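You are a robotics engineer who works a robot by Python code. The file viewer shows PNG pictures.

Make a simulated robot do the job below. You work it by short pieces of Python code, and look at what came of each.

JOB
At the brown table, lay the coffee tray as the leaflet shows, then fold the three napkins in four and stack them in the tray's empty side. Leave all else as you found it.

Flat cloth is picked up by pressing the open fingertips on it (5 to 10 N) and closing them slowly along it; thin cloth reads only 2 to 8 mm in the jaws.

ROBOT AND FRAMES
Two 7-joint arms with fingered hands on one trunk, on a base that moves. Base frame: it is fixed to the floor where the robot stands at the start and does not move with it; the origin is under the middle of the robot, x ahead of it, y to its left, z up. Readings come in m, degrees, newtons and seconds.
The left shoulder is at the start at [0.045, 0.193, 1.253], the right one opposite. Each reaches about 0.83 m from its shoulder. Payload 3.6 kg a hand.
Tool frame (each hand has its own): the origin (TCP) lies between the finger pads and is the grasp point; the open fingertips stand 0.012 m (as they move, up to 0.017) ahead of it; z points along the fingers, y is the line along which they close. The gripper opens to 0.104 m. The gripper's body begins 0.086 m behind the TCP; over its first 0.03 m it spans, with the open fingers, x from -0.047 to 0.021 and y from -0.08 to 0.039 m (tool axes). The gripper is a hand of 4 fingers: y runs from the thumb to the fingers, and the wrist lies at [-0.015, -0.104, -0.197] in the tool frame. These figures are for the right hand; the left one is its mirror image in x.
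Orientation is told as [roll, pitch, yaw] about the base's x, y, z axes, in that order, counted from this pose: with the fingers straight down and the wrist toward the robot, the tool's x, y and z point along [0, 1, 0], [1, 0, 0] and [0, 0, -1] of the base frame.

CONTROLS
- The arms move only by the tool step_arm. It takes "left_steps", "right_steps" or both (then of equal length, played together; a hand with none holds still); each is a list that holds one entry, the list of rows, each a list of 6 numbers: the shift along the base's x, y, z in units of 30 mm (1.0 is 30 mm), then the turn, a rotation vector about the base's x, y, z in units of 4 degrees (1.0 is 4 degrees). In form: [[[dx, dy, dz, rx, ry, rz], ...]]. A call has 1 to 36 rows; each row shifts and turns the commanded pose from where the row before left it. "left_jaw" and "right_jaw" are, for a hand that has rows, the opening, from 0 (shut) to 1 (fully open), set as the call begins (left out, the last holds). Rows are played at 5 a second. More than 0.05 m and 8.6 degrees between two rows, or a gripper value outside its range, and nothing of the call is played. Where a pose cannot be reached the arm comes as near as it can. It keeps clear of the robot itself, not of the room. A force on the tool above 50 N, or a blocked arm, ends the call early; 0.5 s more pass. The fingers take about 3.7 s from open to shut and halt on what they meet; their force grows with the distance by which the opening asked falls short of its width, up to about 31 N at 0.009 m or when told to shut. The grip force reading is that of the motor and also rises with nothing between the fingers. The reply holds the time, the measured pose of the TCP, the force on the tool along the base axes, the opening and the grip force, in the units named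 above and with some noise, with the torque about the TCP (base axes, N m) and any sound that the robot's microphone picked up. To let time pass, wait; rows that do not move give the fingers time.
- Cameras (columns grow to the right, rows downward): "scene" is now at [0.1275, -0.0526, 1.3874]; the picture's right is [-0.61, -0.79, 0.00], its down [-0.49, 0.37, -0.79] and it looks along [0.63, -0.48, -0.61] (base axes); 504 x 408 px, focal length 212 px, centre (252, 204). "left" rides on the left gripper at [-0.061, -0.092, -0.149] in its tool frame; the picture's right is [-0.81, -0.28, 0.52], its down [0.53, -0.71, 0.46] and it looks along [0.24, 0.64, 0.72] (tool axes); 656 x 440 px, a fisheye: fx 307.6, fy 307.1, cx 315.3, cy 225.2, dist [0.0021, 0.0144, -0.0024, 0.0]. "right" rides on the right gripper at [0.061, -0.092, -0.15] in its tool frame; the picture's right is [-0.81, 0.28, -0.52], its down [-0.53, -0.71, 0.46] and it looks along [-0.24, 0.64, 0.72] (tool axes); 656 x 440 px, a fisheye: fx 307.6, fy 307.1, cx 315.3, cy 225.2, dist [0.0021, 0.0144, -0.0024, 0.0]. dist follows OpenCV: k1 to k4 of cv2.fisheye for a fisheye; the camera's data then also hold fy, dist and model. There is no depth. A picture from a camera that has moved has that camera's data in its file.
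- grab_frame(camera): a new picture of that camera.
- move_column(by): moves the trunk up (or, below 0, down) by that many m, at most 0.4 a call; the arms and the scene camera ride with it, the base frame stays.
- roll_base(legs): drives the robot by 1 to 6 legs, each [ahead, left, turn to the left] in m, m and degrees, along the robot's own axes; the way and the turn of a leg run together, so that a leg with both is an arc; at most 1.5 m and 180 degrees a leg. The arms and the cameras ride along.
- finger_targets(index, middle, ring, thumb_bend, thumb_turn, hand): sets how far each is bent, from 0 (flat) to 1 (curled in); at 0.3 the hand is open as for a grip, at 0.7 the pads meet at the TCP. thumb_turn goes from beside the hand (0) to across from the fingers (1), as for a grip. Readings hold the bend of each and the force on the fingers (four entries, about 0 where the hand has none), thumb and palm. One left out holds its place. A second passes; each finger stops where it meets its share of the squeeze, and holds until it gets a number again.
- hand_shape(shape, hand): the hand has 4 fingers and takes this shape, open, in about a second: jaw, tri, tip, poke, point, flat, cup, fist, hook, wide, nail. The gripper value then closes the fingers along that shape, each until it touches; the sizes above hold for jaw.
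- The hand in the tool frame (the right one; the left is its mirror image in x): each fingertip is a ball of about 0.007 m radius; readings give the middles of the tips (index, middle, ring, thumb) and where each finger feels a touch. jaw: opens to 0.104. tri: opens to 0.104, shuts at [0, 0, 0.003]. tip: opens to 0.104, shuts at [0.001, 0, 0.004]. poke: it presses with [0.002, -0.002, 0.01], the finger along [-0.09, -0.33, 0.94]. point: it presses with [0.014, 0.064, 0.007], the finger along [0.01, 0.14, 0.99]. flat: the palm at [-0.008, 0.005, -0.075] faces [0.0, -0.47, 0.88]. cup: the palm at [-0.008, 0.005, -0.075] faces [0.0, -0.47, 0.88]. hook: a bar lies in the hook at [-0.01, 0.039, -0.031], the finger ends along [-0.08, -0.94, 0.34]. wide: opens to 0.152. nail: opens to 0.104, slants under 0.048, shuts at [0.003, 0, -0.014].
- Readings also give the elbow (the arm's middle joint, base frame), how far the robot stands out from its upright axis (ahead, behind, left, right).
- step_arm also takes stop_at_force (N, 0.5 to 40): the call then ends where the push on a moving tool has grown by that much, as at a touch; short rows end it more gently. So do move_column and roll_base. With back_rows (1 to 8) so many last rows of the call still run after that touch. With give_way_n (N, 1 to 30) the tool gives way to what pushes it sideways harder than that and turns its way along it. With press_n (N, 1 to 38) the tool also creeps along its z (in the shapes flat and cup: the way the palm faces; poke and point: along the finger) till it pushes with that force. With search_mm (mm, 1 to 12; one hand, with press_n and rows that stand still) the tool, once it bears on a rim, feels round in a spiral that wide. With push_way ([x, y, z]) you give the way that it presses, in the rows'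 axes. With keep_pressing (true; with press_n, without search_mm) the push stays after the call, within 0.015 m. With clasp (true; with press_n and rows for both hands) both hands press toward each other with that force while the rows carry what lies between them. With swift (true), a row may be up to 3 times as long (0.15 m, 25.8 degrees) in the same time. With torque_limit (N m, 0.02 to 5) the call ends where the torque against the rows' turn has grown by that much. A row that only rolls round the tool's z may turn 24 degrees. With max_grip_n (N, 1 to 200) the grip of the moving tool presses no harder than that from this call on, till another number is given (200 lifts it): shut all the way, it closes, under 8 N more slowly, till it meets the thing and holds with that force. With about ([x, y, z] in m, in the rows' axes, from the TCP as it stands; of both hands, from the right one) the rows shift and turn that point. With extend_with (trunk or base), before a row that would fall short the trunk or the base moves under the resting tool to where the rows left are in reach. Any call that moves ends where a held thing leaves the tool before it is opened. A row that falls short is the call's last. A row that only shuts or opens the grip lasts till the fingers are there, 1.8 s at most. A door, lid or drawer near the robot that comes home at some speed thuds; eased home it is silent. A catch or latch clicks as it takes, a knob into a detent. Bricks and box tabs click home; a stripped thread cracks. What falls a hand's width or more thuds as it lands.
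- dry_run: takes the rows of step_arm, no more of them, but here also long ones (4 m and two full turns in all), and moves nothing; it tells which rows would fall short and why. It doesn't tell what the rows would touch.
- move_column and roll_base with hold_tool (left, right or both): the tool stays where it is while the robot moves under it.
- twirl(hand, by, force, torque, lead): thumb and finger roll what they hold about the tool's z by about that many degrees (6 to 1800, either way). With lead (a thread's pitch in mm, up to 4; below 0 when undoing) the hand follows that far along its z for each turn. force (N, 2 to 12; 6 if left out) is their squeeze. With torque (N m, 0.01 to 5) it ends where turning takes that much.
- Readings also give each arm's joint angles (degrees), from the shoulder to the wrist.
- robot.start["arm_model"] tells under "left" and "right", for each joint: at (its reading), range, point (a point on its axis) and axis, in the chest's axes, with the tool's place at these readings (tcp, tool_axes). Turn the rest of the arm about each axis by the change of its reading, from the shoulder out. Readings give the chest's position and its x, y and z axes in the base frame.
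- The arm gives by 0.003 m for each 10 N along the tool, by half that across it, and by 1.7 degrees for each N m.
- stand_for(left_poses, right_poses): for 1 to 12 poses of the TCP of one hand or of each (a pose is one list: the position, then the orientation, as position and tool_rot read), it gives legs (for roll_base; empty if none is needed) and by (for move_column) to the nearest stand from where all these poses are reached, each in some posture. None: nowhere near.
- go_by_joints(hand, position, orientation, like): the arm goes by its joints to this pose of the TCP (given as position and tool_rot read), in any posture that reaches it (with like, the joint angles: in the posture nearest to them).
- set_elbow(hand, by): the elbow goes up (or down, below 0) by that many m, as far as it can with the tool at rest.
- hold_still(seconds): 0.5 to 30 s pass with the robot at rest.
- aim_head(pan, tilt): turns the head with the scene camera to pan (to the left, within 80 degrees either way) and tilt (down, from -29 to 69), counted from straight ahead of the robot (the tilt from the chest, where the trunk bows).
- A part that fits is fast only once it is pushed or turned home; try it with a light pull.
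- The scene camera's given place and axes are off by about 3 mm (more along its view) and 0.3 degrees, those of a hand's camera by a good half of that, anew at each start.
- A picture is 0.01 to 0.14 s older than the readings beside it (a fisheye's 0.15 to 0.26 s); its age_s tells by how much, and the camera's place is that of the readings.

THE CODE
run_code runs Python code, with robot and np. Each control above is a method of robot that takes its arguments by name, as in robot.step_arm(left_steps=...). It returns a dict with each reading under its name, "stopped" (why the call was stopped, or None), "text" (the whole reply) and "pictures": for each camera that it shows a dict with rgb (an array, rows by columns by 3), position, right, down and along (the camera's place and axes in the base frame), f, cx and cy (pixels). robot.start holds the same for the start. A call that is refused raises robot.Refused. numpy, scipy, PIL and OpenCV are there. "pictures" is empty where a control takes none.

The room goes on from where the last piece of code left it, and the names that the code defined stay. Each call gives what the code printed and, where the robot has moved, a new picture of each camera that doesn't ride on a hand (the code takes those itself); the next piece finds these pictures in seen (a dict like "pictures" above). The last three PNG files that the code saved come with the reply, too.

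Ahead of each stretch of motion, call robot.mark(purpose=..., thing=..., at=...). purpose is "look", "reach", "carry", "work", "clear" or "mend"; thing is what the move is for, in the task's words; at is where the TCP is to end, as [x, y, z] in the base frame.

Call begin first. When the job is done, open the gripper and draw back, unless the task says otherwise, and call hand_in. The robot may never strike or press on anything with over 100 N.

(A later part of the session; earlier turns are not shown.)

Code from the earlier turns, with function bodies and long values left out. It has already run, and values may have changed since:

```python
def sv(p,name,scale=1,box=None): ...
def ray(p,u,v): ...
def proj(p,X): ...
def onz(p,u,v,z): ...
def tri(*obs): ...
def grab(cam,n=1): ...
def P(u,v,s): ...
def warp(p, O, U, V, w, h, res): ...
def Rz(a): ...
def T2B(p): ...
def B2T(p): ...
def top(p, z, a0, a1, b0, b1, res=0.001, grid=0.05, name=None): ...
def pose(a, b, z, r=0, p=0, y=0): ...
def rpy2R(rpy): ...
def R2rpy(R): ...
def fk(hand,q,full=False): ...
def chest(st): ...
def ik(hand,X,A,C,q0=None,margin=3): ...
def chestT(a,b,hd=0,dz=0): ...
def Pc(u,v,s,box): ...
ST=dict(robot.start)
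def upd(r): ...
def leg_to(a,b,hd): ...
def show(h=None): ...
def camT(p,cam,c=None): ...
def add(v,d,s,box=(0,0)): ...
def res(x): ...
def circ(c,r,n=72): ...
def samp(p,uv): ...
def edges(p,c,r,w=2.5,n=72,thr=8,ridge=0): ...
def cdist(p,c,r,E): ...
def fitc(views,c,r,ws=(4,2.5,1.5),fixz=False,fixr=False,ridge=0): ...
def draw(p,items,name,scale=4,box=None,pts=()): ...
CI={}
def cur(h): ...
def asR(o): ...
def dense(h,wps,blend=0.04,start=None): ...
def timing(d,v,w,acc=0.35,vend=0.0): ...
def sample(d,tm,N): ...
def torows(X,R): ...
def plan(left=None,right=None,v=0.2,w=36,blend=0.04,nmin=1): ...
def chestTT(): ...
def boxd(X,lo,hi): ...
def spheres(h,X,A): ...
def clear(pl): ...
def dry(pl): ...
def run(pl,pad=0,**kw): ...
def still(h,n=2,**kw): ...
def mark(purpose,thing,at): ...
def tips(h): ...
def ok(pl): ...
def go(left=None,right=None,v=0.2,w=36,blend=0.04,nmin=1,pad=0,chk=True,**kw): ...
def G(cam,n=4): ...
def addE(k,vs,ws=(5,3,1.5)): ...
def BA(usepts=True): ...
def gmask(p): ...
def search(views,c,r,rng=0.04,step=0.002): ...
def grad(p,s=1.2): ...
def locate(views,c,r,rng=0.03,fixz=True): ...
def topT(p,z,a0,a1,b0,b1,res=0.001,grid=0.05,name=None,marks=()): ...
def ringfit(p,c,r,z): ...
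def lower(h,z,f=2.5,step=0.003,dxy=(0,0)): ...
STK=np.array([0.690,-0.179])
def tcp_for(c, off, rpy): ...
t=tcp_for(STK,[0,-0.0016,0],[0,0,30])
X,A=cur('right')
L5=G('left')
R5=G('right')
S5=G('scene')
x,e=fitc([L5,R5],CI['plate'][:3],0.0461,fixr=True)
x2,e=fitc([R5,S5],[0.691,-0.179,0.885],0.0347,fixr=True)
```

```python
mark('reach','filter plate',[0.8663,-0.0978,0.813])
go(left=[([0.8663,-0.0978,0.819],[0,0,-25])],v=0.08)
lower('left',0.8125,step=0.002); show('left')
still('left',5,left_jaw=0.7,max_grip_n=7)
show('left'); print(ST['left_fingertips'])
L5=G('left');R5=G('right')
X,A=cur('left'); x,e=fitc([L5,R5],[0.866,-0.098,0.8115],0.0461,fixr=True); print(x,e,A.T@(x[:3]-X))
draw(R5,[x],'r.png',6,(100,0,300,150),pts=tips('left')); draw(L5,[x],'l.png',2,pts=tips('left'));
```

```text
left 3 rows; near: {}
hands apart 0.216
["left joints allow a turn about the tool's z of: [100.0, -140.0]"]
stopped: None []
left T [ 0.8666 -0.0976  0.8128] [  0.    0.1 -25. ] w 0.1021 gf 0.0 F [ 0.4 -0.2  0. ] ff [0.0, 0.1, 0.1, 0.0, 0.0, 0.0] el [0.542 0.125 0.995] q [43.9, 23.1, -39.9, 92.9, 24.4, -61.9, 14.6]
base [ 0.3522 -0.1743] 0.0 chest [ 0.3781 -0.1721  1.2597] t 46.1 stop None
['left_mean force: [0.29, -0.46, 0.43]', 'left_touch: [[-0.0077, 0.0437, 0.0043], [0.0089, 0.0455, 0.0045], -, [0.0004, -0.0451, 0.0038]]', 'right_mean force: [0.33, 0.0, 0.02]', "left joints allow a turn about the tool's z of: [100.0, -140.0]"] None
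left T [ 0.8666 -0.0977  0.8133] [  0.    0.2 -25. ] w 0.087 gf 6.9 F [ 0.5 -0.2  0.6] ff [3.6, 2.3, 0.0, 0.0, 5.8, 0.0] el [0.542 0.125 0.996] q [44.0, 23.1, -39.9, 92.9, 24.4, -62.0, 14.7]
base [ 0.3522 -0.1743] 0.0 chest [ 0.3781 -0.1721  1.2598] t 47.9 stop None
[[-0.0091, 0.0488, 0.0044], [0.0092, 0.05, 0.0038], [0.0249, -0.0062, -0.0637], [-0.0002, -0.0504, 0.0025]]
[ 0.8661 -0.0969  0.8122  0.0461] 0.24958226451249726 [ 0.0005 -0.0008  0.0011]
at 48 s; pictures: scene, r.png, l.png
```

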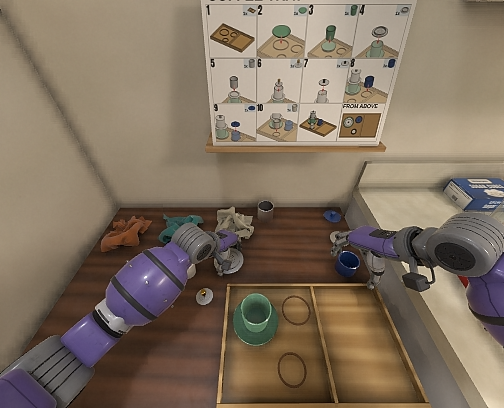

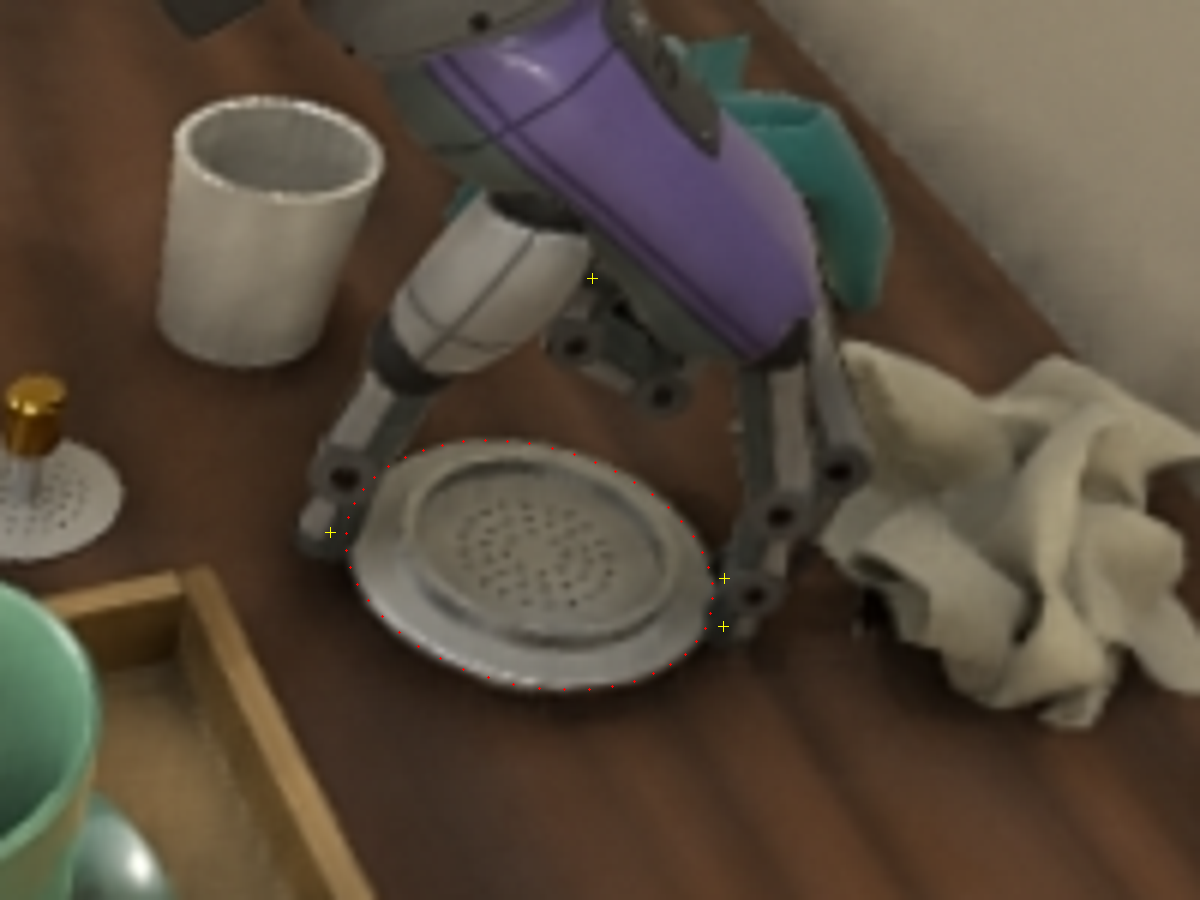

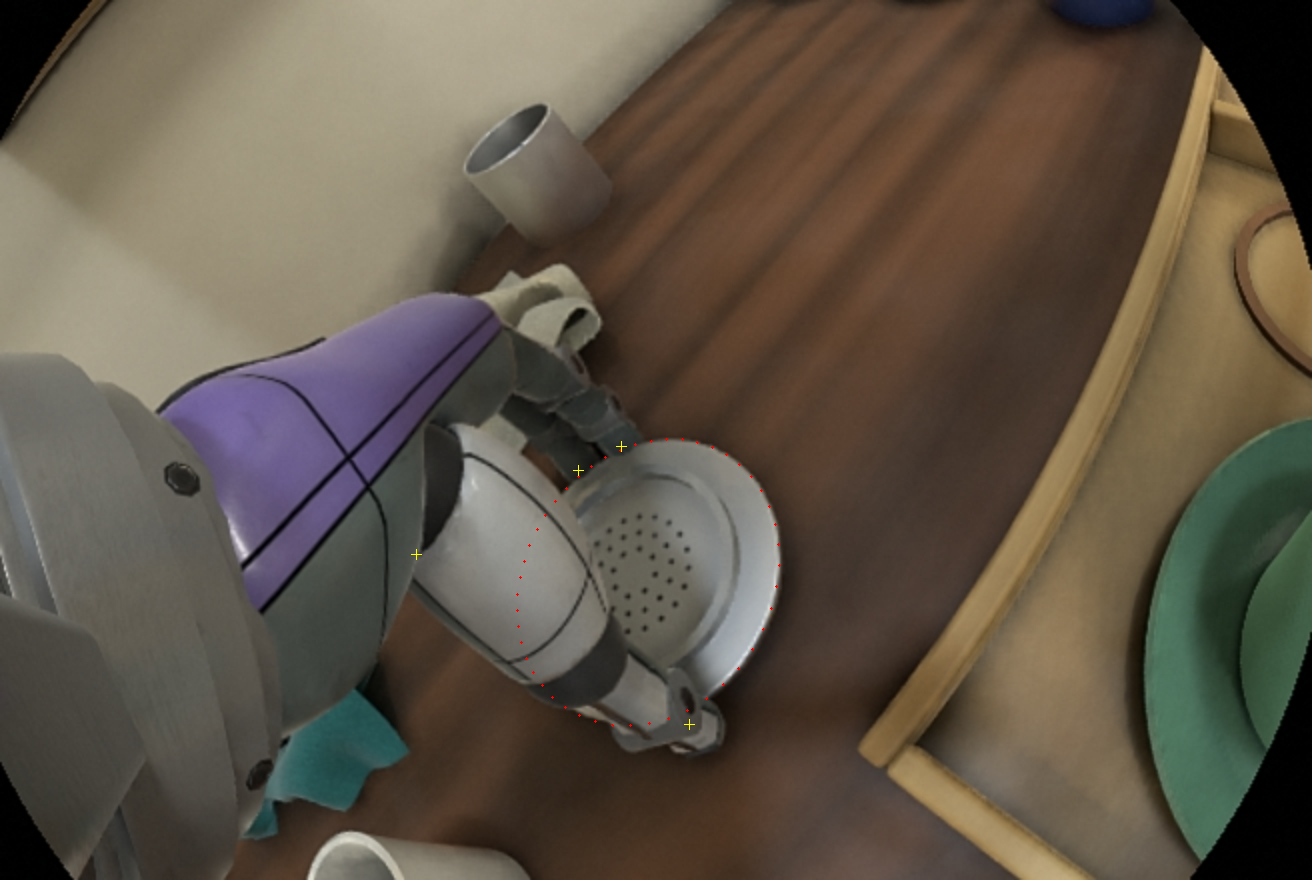

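```python
STK=np.array([0.6918,-0.1787])
t=tcp_for(STK,[0.0005,-0.0008,0],[0,0,-40])
mark('carry','filter plate',[*t,0.891])
go(left=[([0.864,-0.098,0.87],None,0.03),([0.80,-0.13,0.925],[0,0,-32]),([*t,0.93],[0,0,-40],0.02),([*t,0.908],[0,0,-40])],v=0.15,pad=2)
show('left')
L5=G('left');R5=G('right')
X,A=cur('left'); x,e=fitc([L5,R5],X+A@[0.0005,-0.0008,0.001],0.0461,fixr=True); print(x,e,A.T@(x[:3]-X))
draw(R5,[x,CI['cupP']],'r.png',6,(0,30,200,230)); draw(L5,[x,CI['cupP'],CI['saucerP']],'l.png',2);
```

```text
left 12 rows; near: {}
hands apart 0.136
STOP stopped in row 4 (left hand): the held thing left the tool; the commanded pose is now the measured one
["left joints allow a turn about the tool's z of: [180.0, -110.0]", 'stopped in row 4 (left hand): the held thing left the tool; the commanded pose is now the measured one']
left T [ 0.8494 -0.1046  0.8787] [  0.1  -0.1 -26. ] w 0.0722 gf 0.1 F [-0.2 -0.1 -0.2] ff [0.1, 0.0, 0.0, 0.0, 0.0, 0.0] el [0.549 0.135 1.004] q [45.7, 25.0, -38.3, 105.3, 26.1, -73.7, 17.6]
base [ 0.3522 -0.1743] 0.0 chest [ 0.3779 -0.1721  1.2598] t 48.9 stop stopped in row 4 (left hand): the held thing left the tool; the commanded pose is now the measured one
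[ 0.848  -0.1054  0.8796  0.0461] 0.6529449971926427 [-0.0014 -0.001  -0.0009]
at 49 s; pictures: scene, r.png, l.png
```

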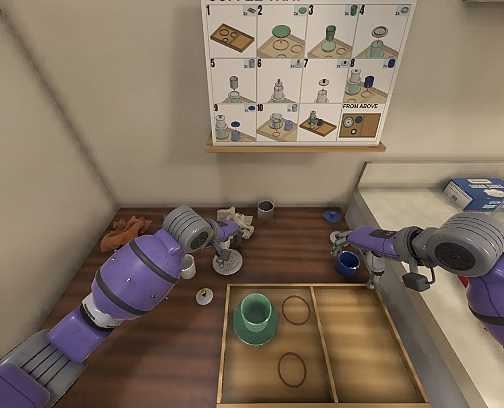

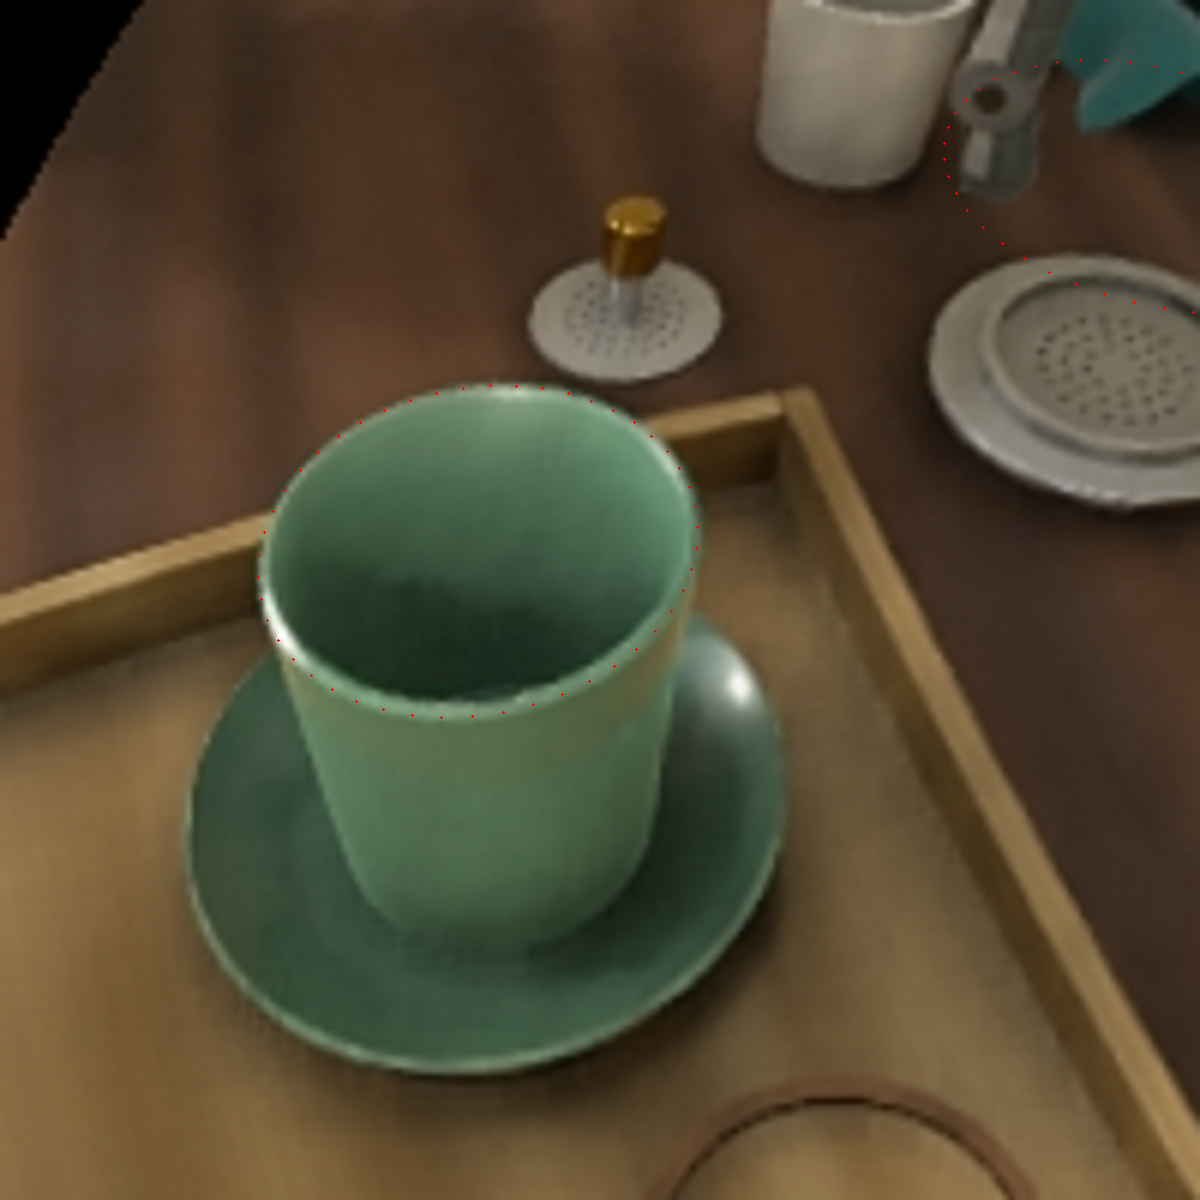

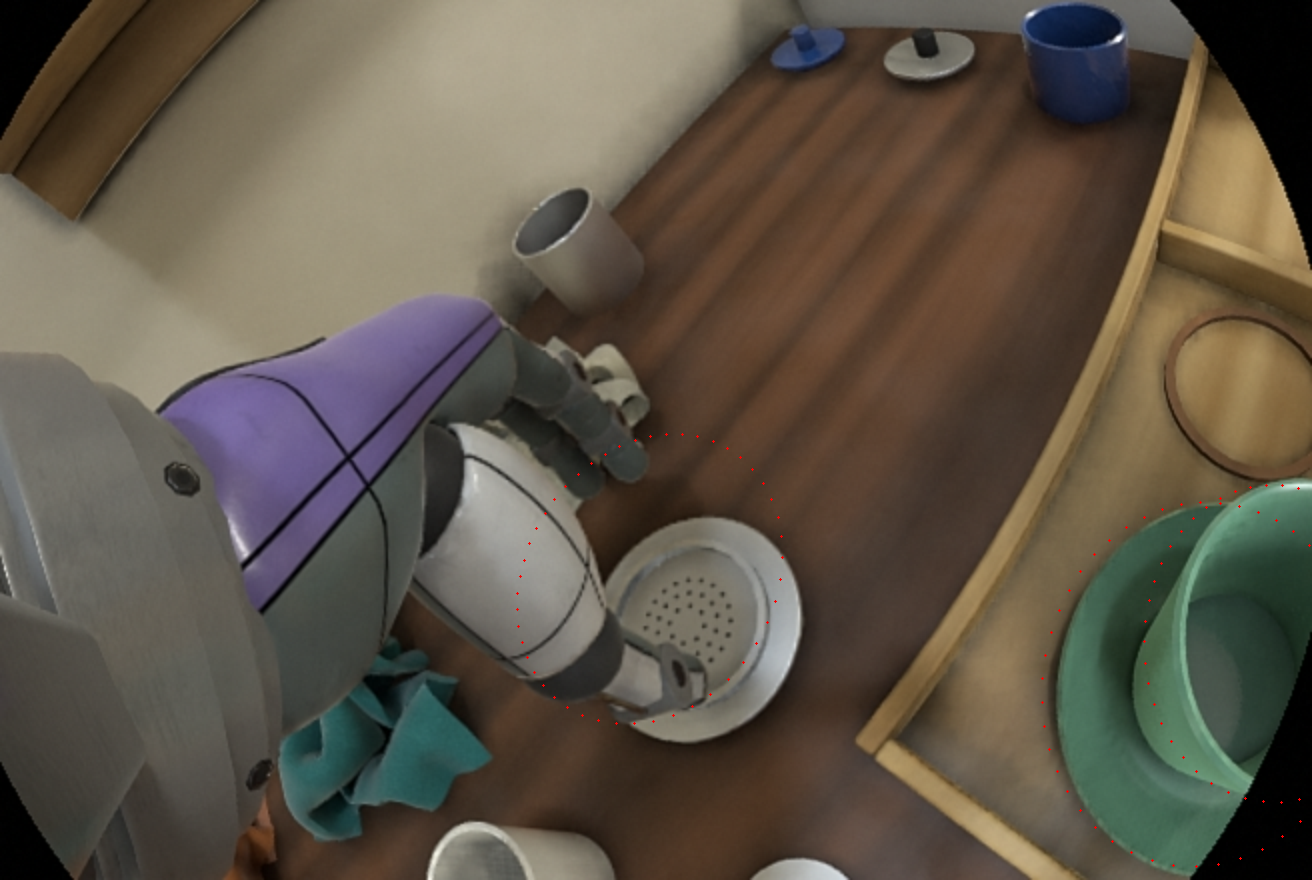

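```python
x,e=locate([R5],[0.862,-0.098,0.8115],0.0461,0.02); print(x,e)
mark('mend','filter plate',[x[0],x[1],0.812])
go(left=[([x[0],x[1],0.862],[0,1.2,-25],0.015),([x[0],x[1],0.832],[0,1.2,-25])],v=0.08,pad=2,left_jaw=1.0)
show('left')
L5=G('left');R5=G('right')
x,e=fitc([L5,R5],x[:3],0.0461,fixr=True); print(x,e); CI['plate']=x
print(tips('left'))
draw(R5,[x],'r.png',6,(100,0,300,150),pts=tips('left')); draw(L5,[x],'l.png',2,pts=tips('left'));
```

```text
[ 0.8628 -0.0935  0.8115  0.0461] 0.1988951704351957
left 5 rows; near: {}
hands apart 0.217
['left_mean force: [0.15, -0.5, -0.09]', 'right_mean force: [0.35, -0.01, 0.04]', "left joints allow a turn about the tool's z of: [110.0, -150.0]"]
left T [ 0.863  -0.0936  0.8319] [  0.1   1.1 -24.9] w 0.0995 gf 0.1 F [ 0.3 -0.4  0. ] ff [0.1, 0.0, 0.0, 0.0, 0.1, 0.0] el [0.544 0.13  0.999] q [44.6, 23.9, -38.9, 96.2, 25.4, -66.5, 15.1]
base [ 0.3522 -0.1743] 0.0 chest [ 0.3781 -0.1721  1.2598] t 50.5 stop None
[ 0.8622 -0.0942  0.812   0.0461] 0.20326701002291203
[[ 0.9112 -0.1253  0.8279]
 [ 0.9203 -0.1101  0.8271]
 [ 0.8682 -0.0692  0.8872]
 [ 0.8082 -0.0684  0.8314]]
at 51 s; pictures: scene, r.png, l.png
```

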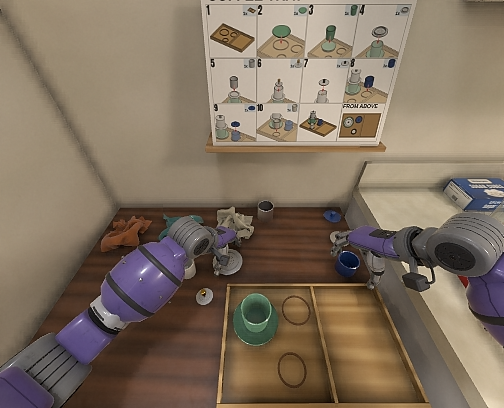

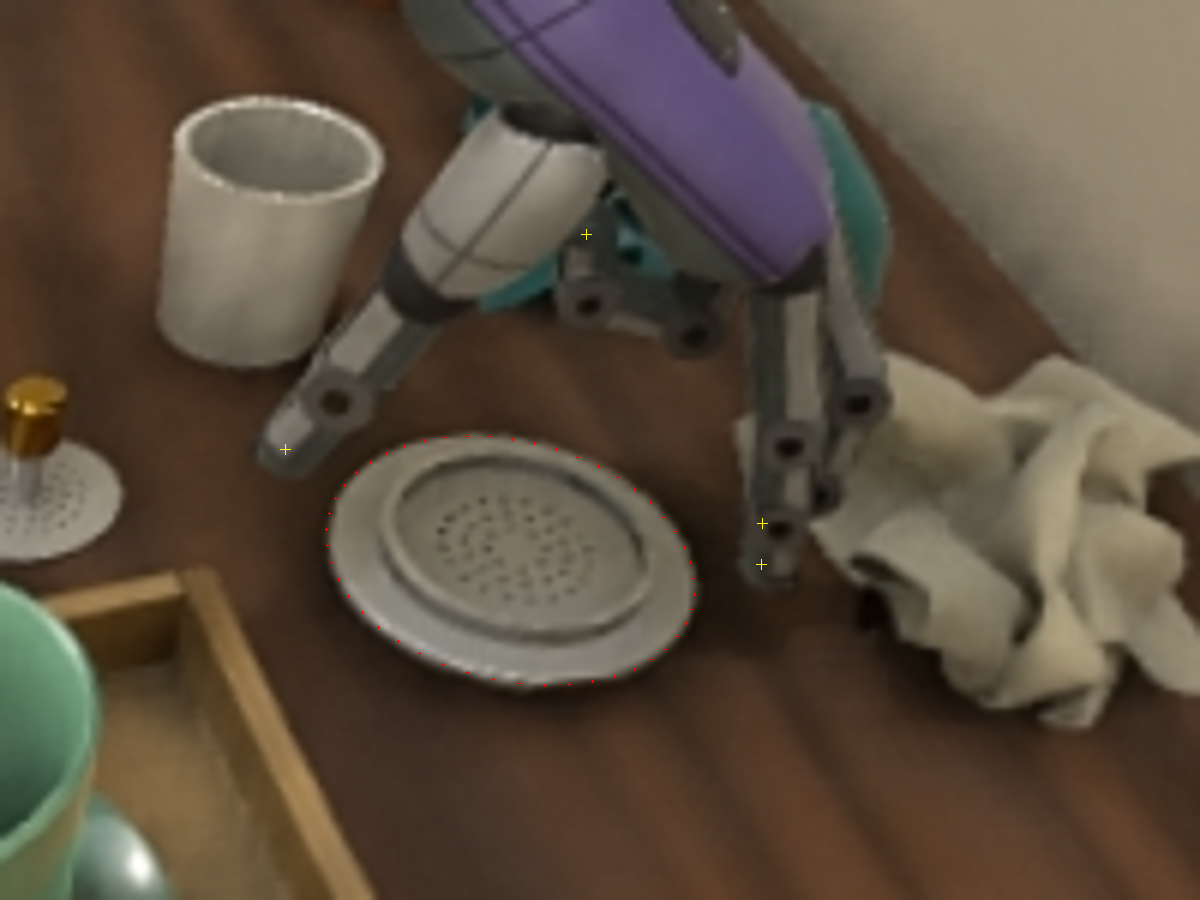

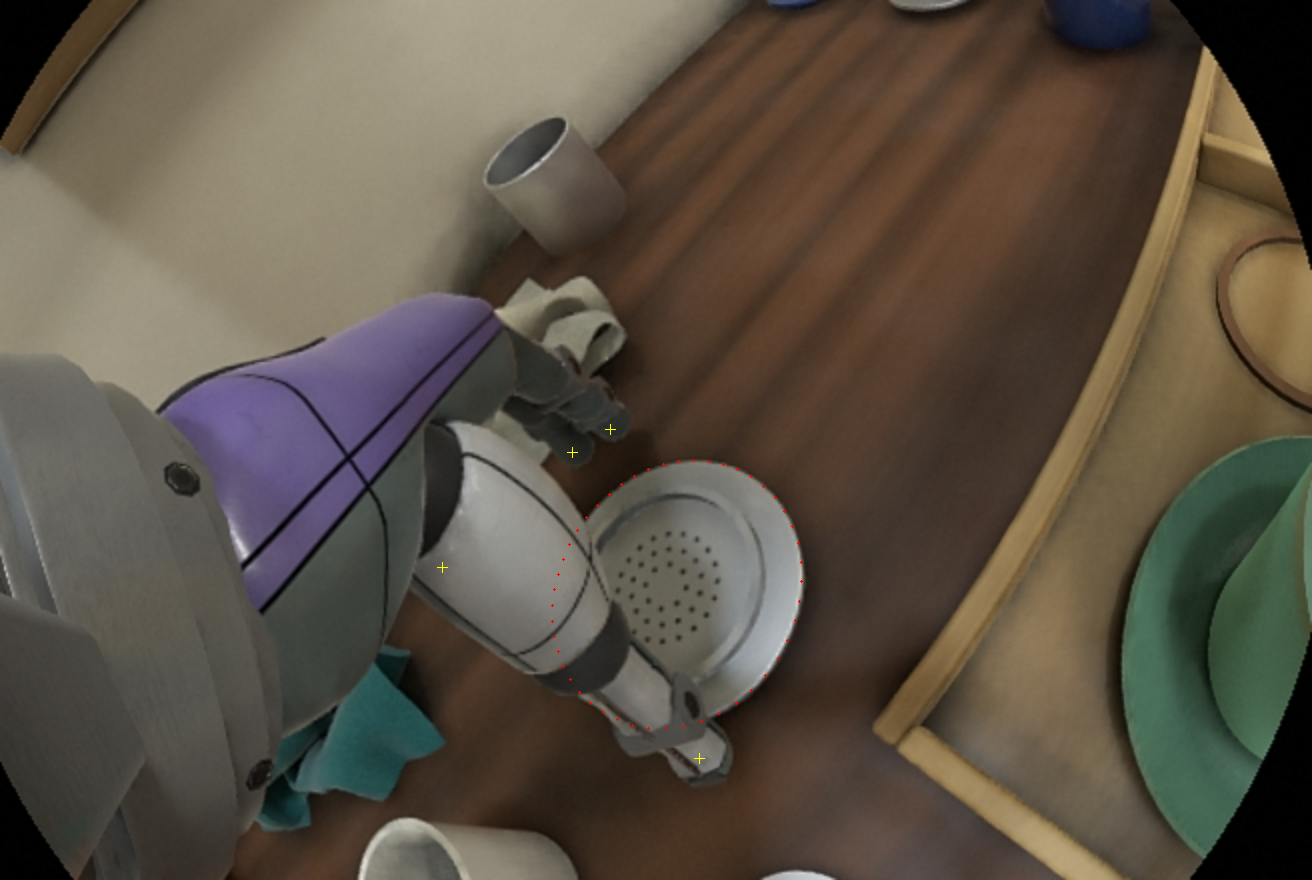

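```python
go(left=[([0.8625,-0.0942,0.817],[0,-1.0,-25])],v=0.06)
lower('left',0.806,f=3,step=0.002); show('left'); print(tips('left'))
still('left',6,left_jaw=0.6,max_grip_n=10,press_n=3)
show('left'); print(ST['left_fingertips']); print(tips('left'))
L5=G('left');R5=G('right')
X,A=cur('left'); x,e=fitc([L5,R5],CI['plate'][:3],0.0461,fixr=True); print(x,e,A.T@(x[:3]-X))
draw(R5,[x],'r.png',6,(100,0,300,150),pts=tips('left'));
```

```text
left 2 rows; near: {}
hands apart 0.218
["left joints allow a turn about the tool's z of: [110.0, -150.0]"]
stopped: stopped in row 6 (left hand): the force on the tool changed by as much as was asked; the commanded pose now lies on the row's line, as far along as the tool got []
left T [ 0.863  -0.094   0.8103] [  0.   -1.2 -24.8] w 0.0995 gf 0.0 F [-0.1 -0.4  0.8] ff [0.0, 0.2, 0.1, 0.1, 0.2, 0.0] el [0.533 0.129 0.992] q [42.0, 23.8, -38.9, 94.2, 23.5, -60.3, 14.6]
base [ 0.3522 -0.1743] 0.0 chest [ 0.378  -0.1721  1.2597] t 53.1 stop stopped in row 6 (left hand): the force on the tool changed by as much as was asked; the commanded pose now lies on the row's line, as far along as the tool got
[[ 0.9113 -0.1255  0.8086]
 [ 0.9198 -0.1112  0.8086]
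 [ 0.8662 -0.0685  0.8652]
 [ 0.8082 -0.0683  0.8081]]
['left_mean force: [-0.97, 0.98, 3.09]', 'left_touch: [[-0.0076, 0.0431, 0.0041], [0.0086, 0.0462, 0.0062], -, [-0.0002, -0.0482, 0.0014]]', 'right_mean force: [0.29, -0.01, 0.02]', "left joints allow a turn about the tool's z of: [110.0, -150.0]"] None
left T [ 0.8625 -0.0943  0.8109] [  0.   -1.1 -24.9] w 0.0829 gf 10.1 F [-0.6  0.4  2.3] ff [6.1, 6.1, 0.0, 0.0, 12.5, 0.0] el [0.533 0.129 0.992] q [42.0, 23.7, -38.9, 94.3, 23.5, -60.5, 14.6]
base [ 0.3522 -0.1743] 0.0 chest [ 0.3779 -0.1721  1.2598] t 55.2 stop None
[[-0.0083, 0.0485, 0.004], [0.0077, 0.0487, 0.0036], [0.0254, -0.0048, -0.0663], [0.0002, -0.0514, 0.0031]]
[[ 0.903  -0.1222  0.8078]
 [ 0.9099 -0.1078  0.8082]
 [ 0.8676 -0.0687  0.8771]
 [ 0.816  -0.0725  0.8068]]
[ 0.862  -0.0935  0.8126  0.0461] 0.2070763704349763 [ 0.0004 -0.0007 -0.0017]
at 55 s; pictures: scene, r.png
```

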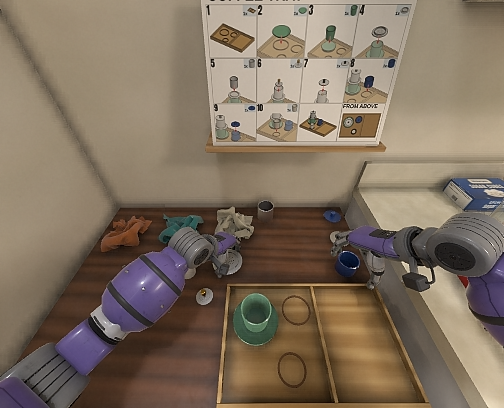

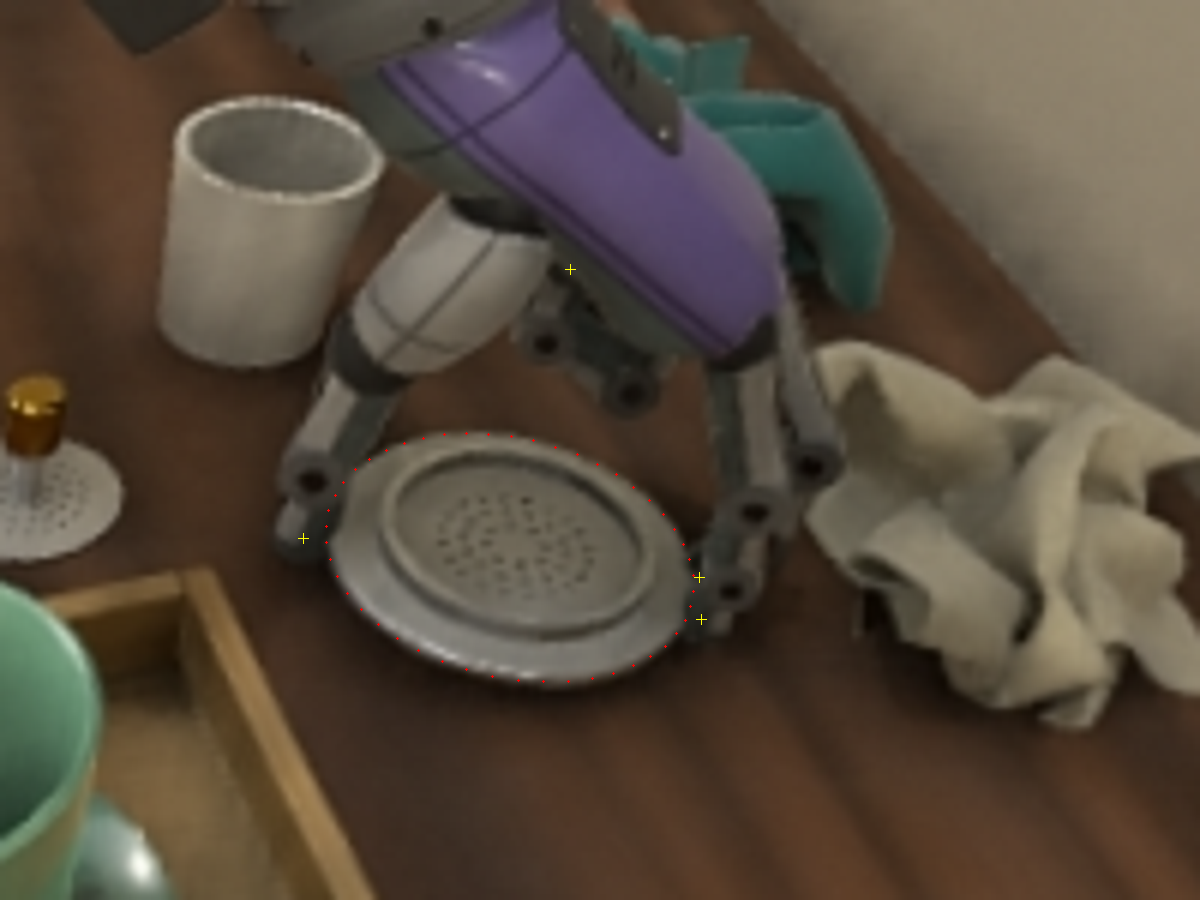

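```python
mark('carry','filter plate',[0.692,-0.179,0.889])
go(left=[([0.8625,-0.0943,0.835],None)],v=0.035,pad=1)
show('left'); print(ST['left_fingertips'])
L5=G('left');R5=G('right')
X,A=cur('left'); x,e=fitc([L5,R5],X+A@[0.0005,-0.0008,-0.001],0.0461,fixr=True); print(x,e,A.T@(x[:3]-X))
draw(R5,[x],'r.png',6,(100,0,300,150),pts=tips('left'));
```

```text
left 4 rows; near: {}
hands apart 0.221
['left_touch: [[-0.0082, 0.0433, 0.0043], [0.0078, 0.0441, 0.0043], -, [-0.0004, -0.0451, 0.0016]]', "left joints allow a turn about the tool's z of: [120.0, -160.0]"]
left T [ 0.8624 -0.0945  0.8337] [ -0.1  -1.1 -24.8] w 0.0829 gf 10.5 F [-0.1 -0.3 -0.6] ff [6.2, 4.9, 0.0, 0.1, 11.3, 0.0] el [0.537 0.133 0.996] q [43.0, 24.4, -38.2, 97.8, 24.4, -64.4, 15.3]
base [ 0.3522 -0.1743] 0.0 chest [ 0.3782 -0.1721  1.2597] t 56.6 stop None
[[-0.0083, 0.0485, 0.004], [0.0077, 0.0487, 0.0036], [0.0249, -0.0039, -0.0651], [-0.0002, -0.0507, 0.0035]]
[ 0.8619 -0.0939  0.8358  0.0461] 0.2602567841908022 [ 0.0003 -0.0008 -0.0021]
at 57 s; pictures: scene, r.png
```

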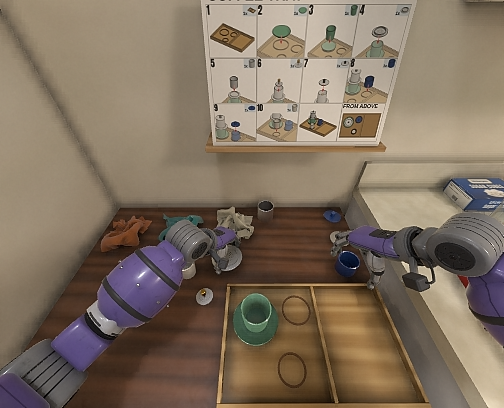

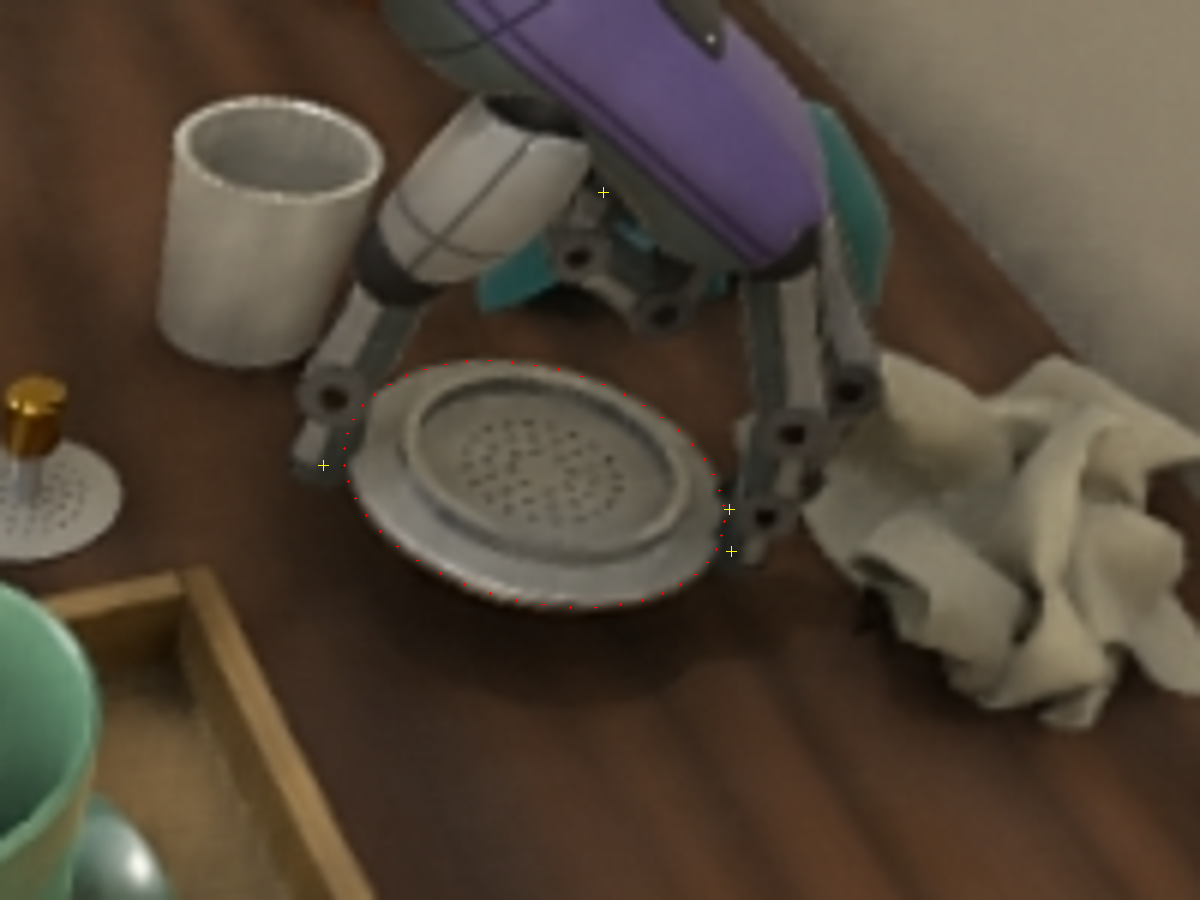

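```python
o=[0,-1,-40]; t=tcp_for(STK,[0.0003,-0.0008,0],o)
go(left=[([0.83,-0.11,0.90],[0,-1,-28]),([0.74,-0.155,0.92],[0,-1,-37]),([*t,0.92],o,0.015),([*t,0.903],o)],v=0.10,pad=2)
show('left')
L5=G('left');R5=G('right')
X,A=cur('left'); x,e=fitc([L5,R5],X+A@[0.0005,-0.0008,-0.002],0.0461,fixr=True); print(x,e,A.T@(x[:3]-X))
draw(R5,[x,CI['cupP']],'r.png',6,(0,30,200,230)); draw(L5,[x,CI['cupP'],CI['saucerP']],'l.png',2);
```

```text
left 14 rows; near: {}
hands apart 0.139
['left_mean force: [0.14, -0.53, -0.43]', 'left_touch: [[-0.0069, 0.044, 0.0037], [0.008, 0.0439, 0.0037], -, [-0.0006, -0.0449, 0.0009]]', 'right_mean force: [0.31, -0.01, 0.0]', "left joints allow a turn about the tool's z of: [230.0, -70.0]"]
left T [ 0.6923 -0.1788  0.9023] [  0.2  -0.6 -40.3] w 0.0841 gf 10.2 F [ 0.3 -0.2 -0.4] ff [6.5, 4.8, 0.0, 0.0, 11.0, 0.0] el [0.496 0.133 0.978] q [35.1, 25.2, -48.8, 132.4, 18.0, -84.9, 21.5]
base [ 0.3522 -0.1743] 0.0 chest [ 0.3781 -0.1721  1.2598] t 59.9 stop None
[ 0.6919 -0.1779  0.9045  0.0461] 0.42333425910422184 [ 0.0005 -0.0008 -0.0023]
at 60 s; pictures: scene, r.png, l.png
```

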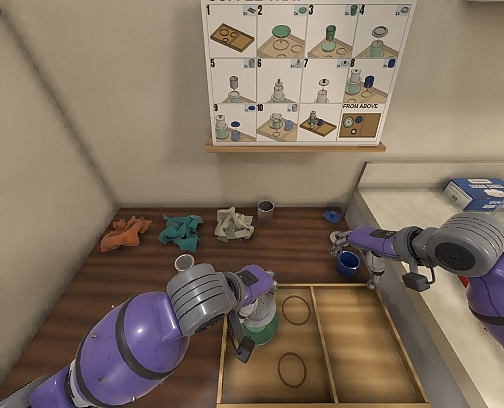

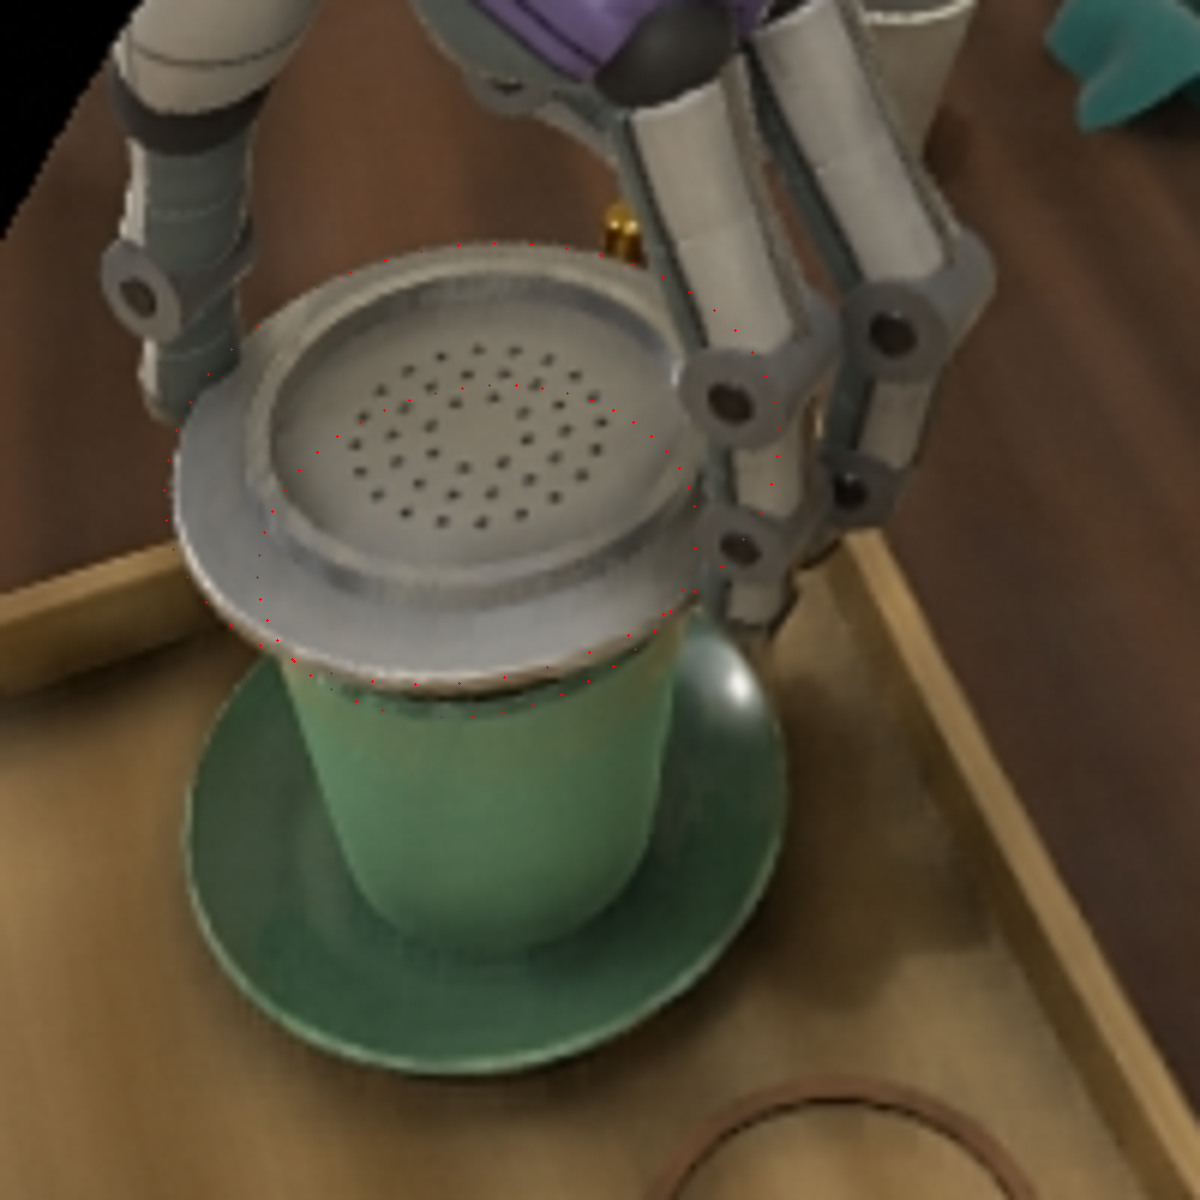

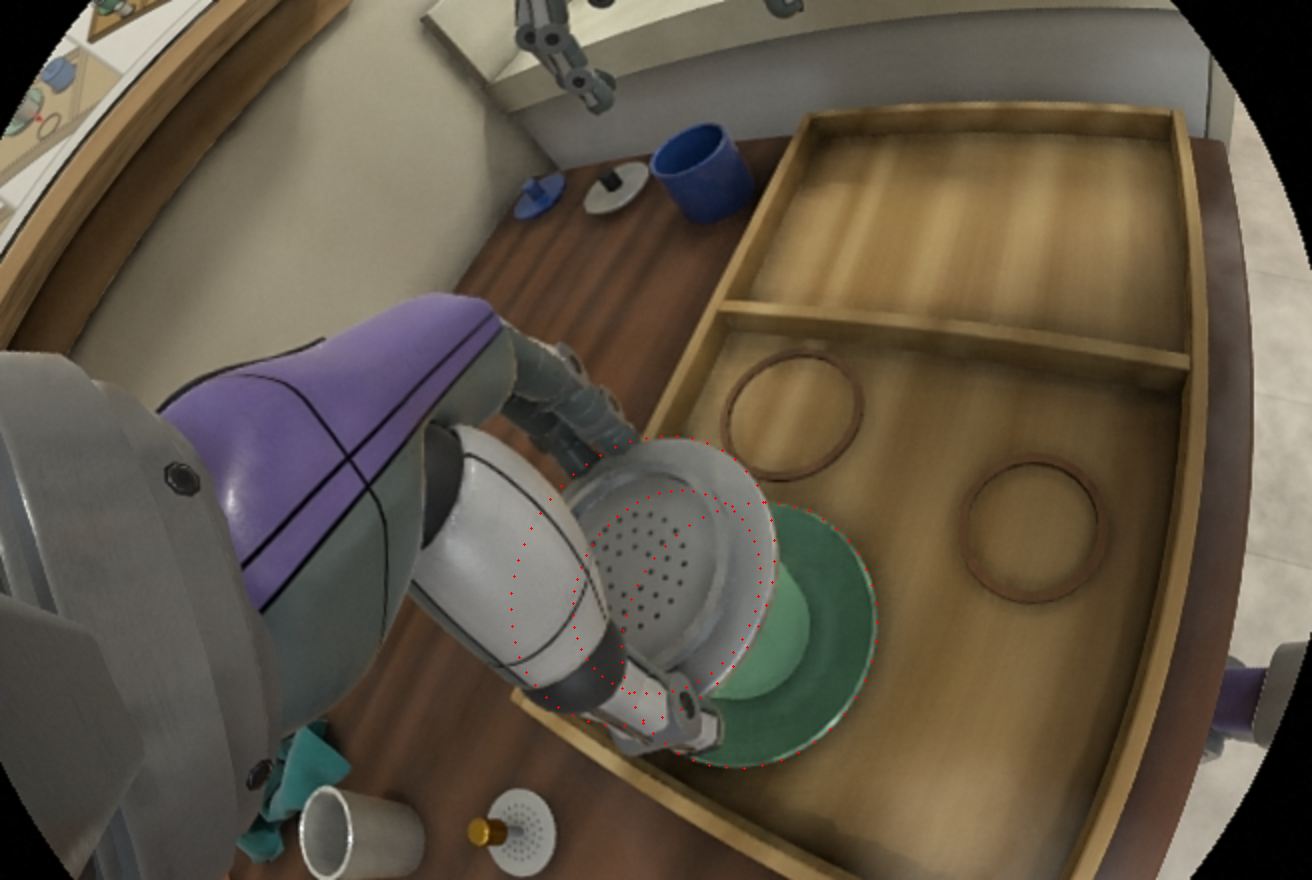

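```python
lower('left',0.882,f=2,step=0.002,dxy=(0,-0.0005)); show('left')
L5=G('left');R5=G('right')
X,A=cur('left'); x,e=fitc([L5,R5],X+A@[0.0005,-0.0008,-0.002],0.0461,fixr=True); print(x,e,A.T@(x[:3]-X))
draw(R5,[x,CI['cupP']],'r.png',6,(0,30,200,230));
```

```text
stopped: stopped in row 11 (left hand): the force on the tool changed by as much as was asked; the commanded pose now lies on the row's line, as far along as the tool got []
left T [ 0.692  -0.1798  0.8861] [  0.2  -0.6 -40.3] w 0.0829 gf 10.5 F [-0.3 -0.3  0.1] ff [6.0, 4.8, 0.1, 0.0, 10.7, 0.1] el [0.488 0.135 0.976] q [33.5, 25.6, -49.6, 130.4, 16.5, -81.6, 21.1]
base [ 0.3533 -0.1762] 0.1 chest [ 0.3781 -0.1721  1.2597] t 62.7 stop stopped in row 11 (left hand): the force on the tool changed by as much as was asked; the commanded pose now lies on the row's line, as far along as the tool got
[ 0.6931 -0.1782  0.8886  0.0461] 0.4250605567506003 [ 0.0019 -0.0002 -0.0025]
at 63 s; pictures: scene, r.png
```

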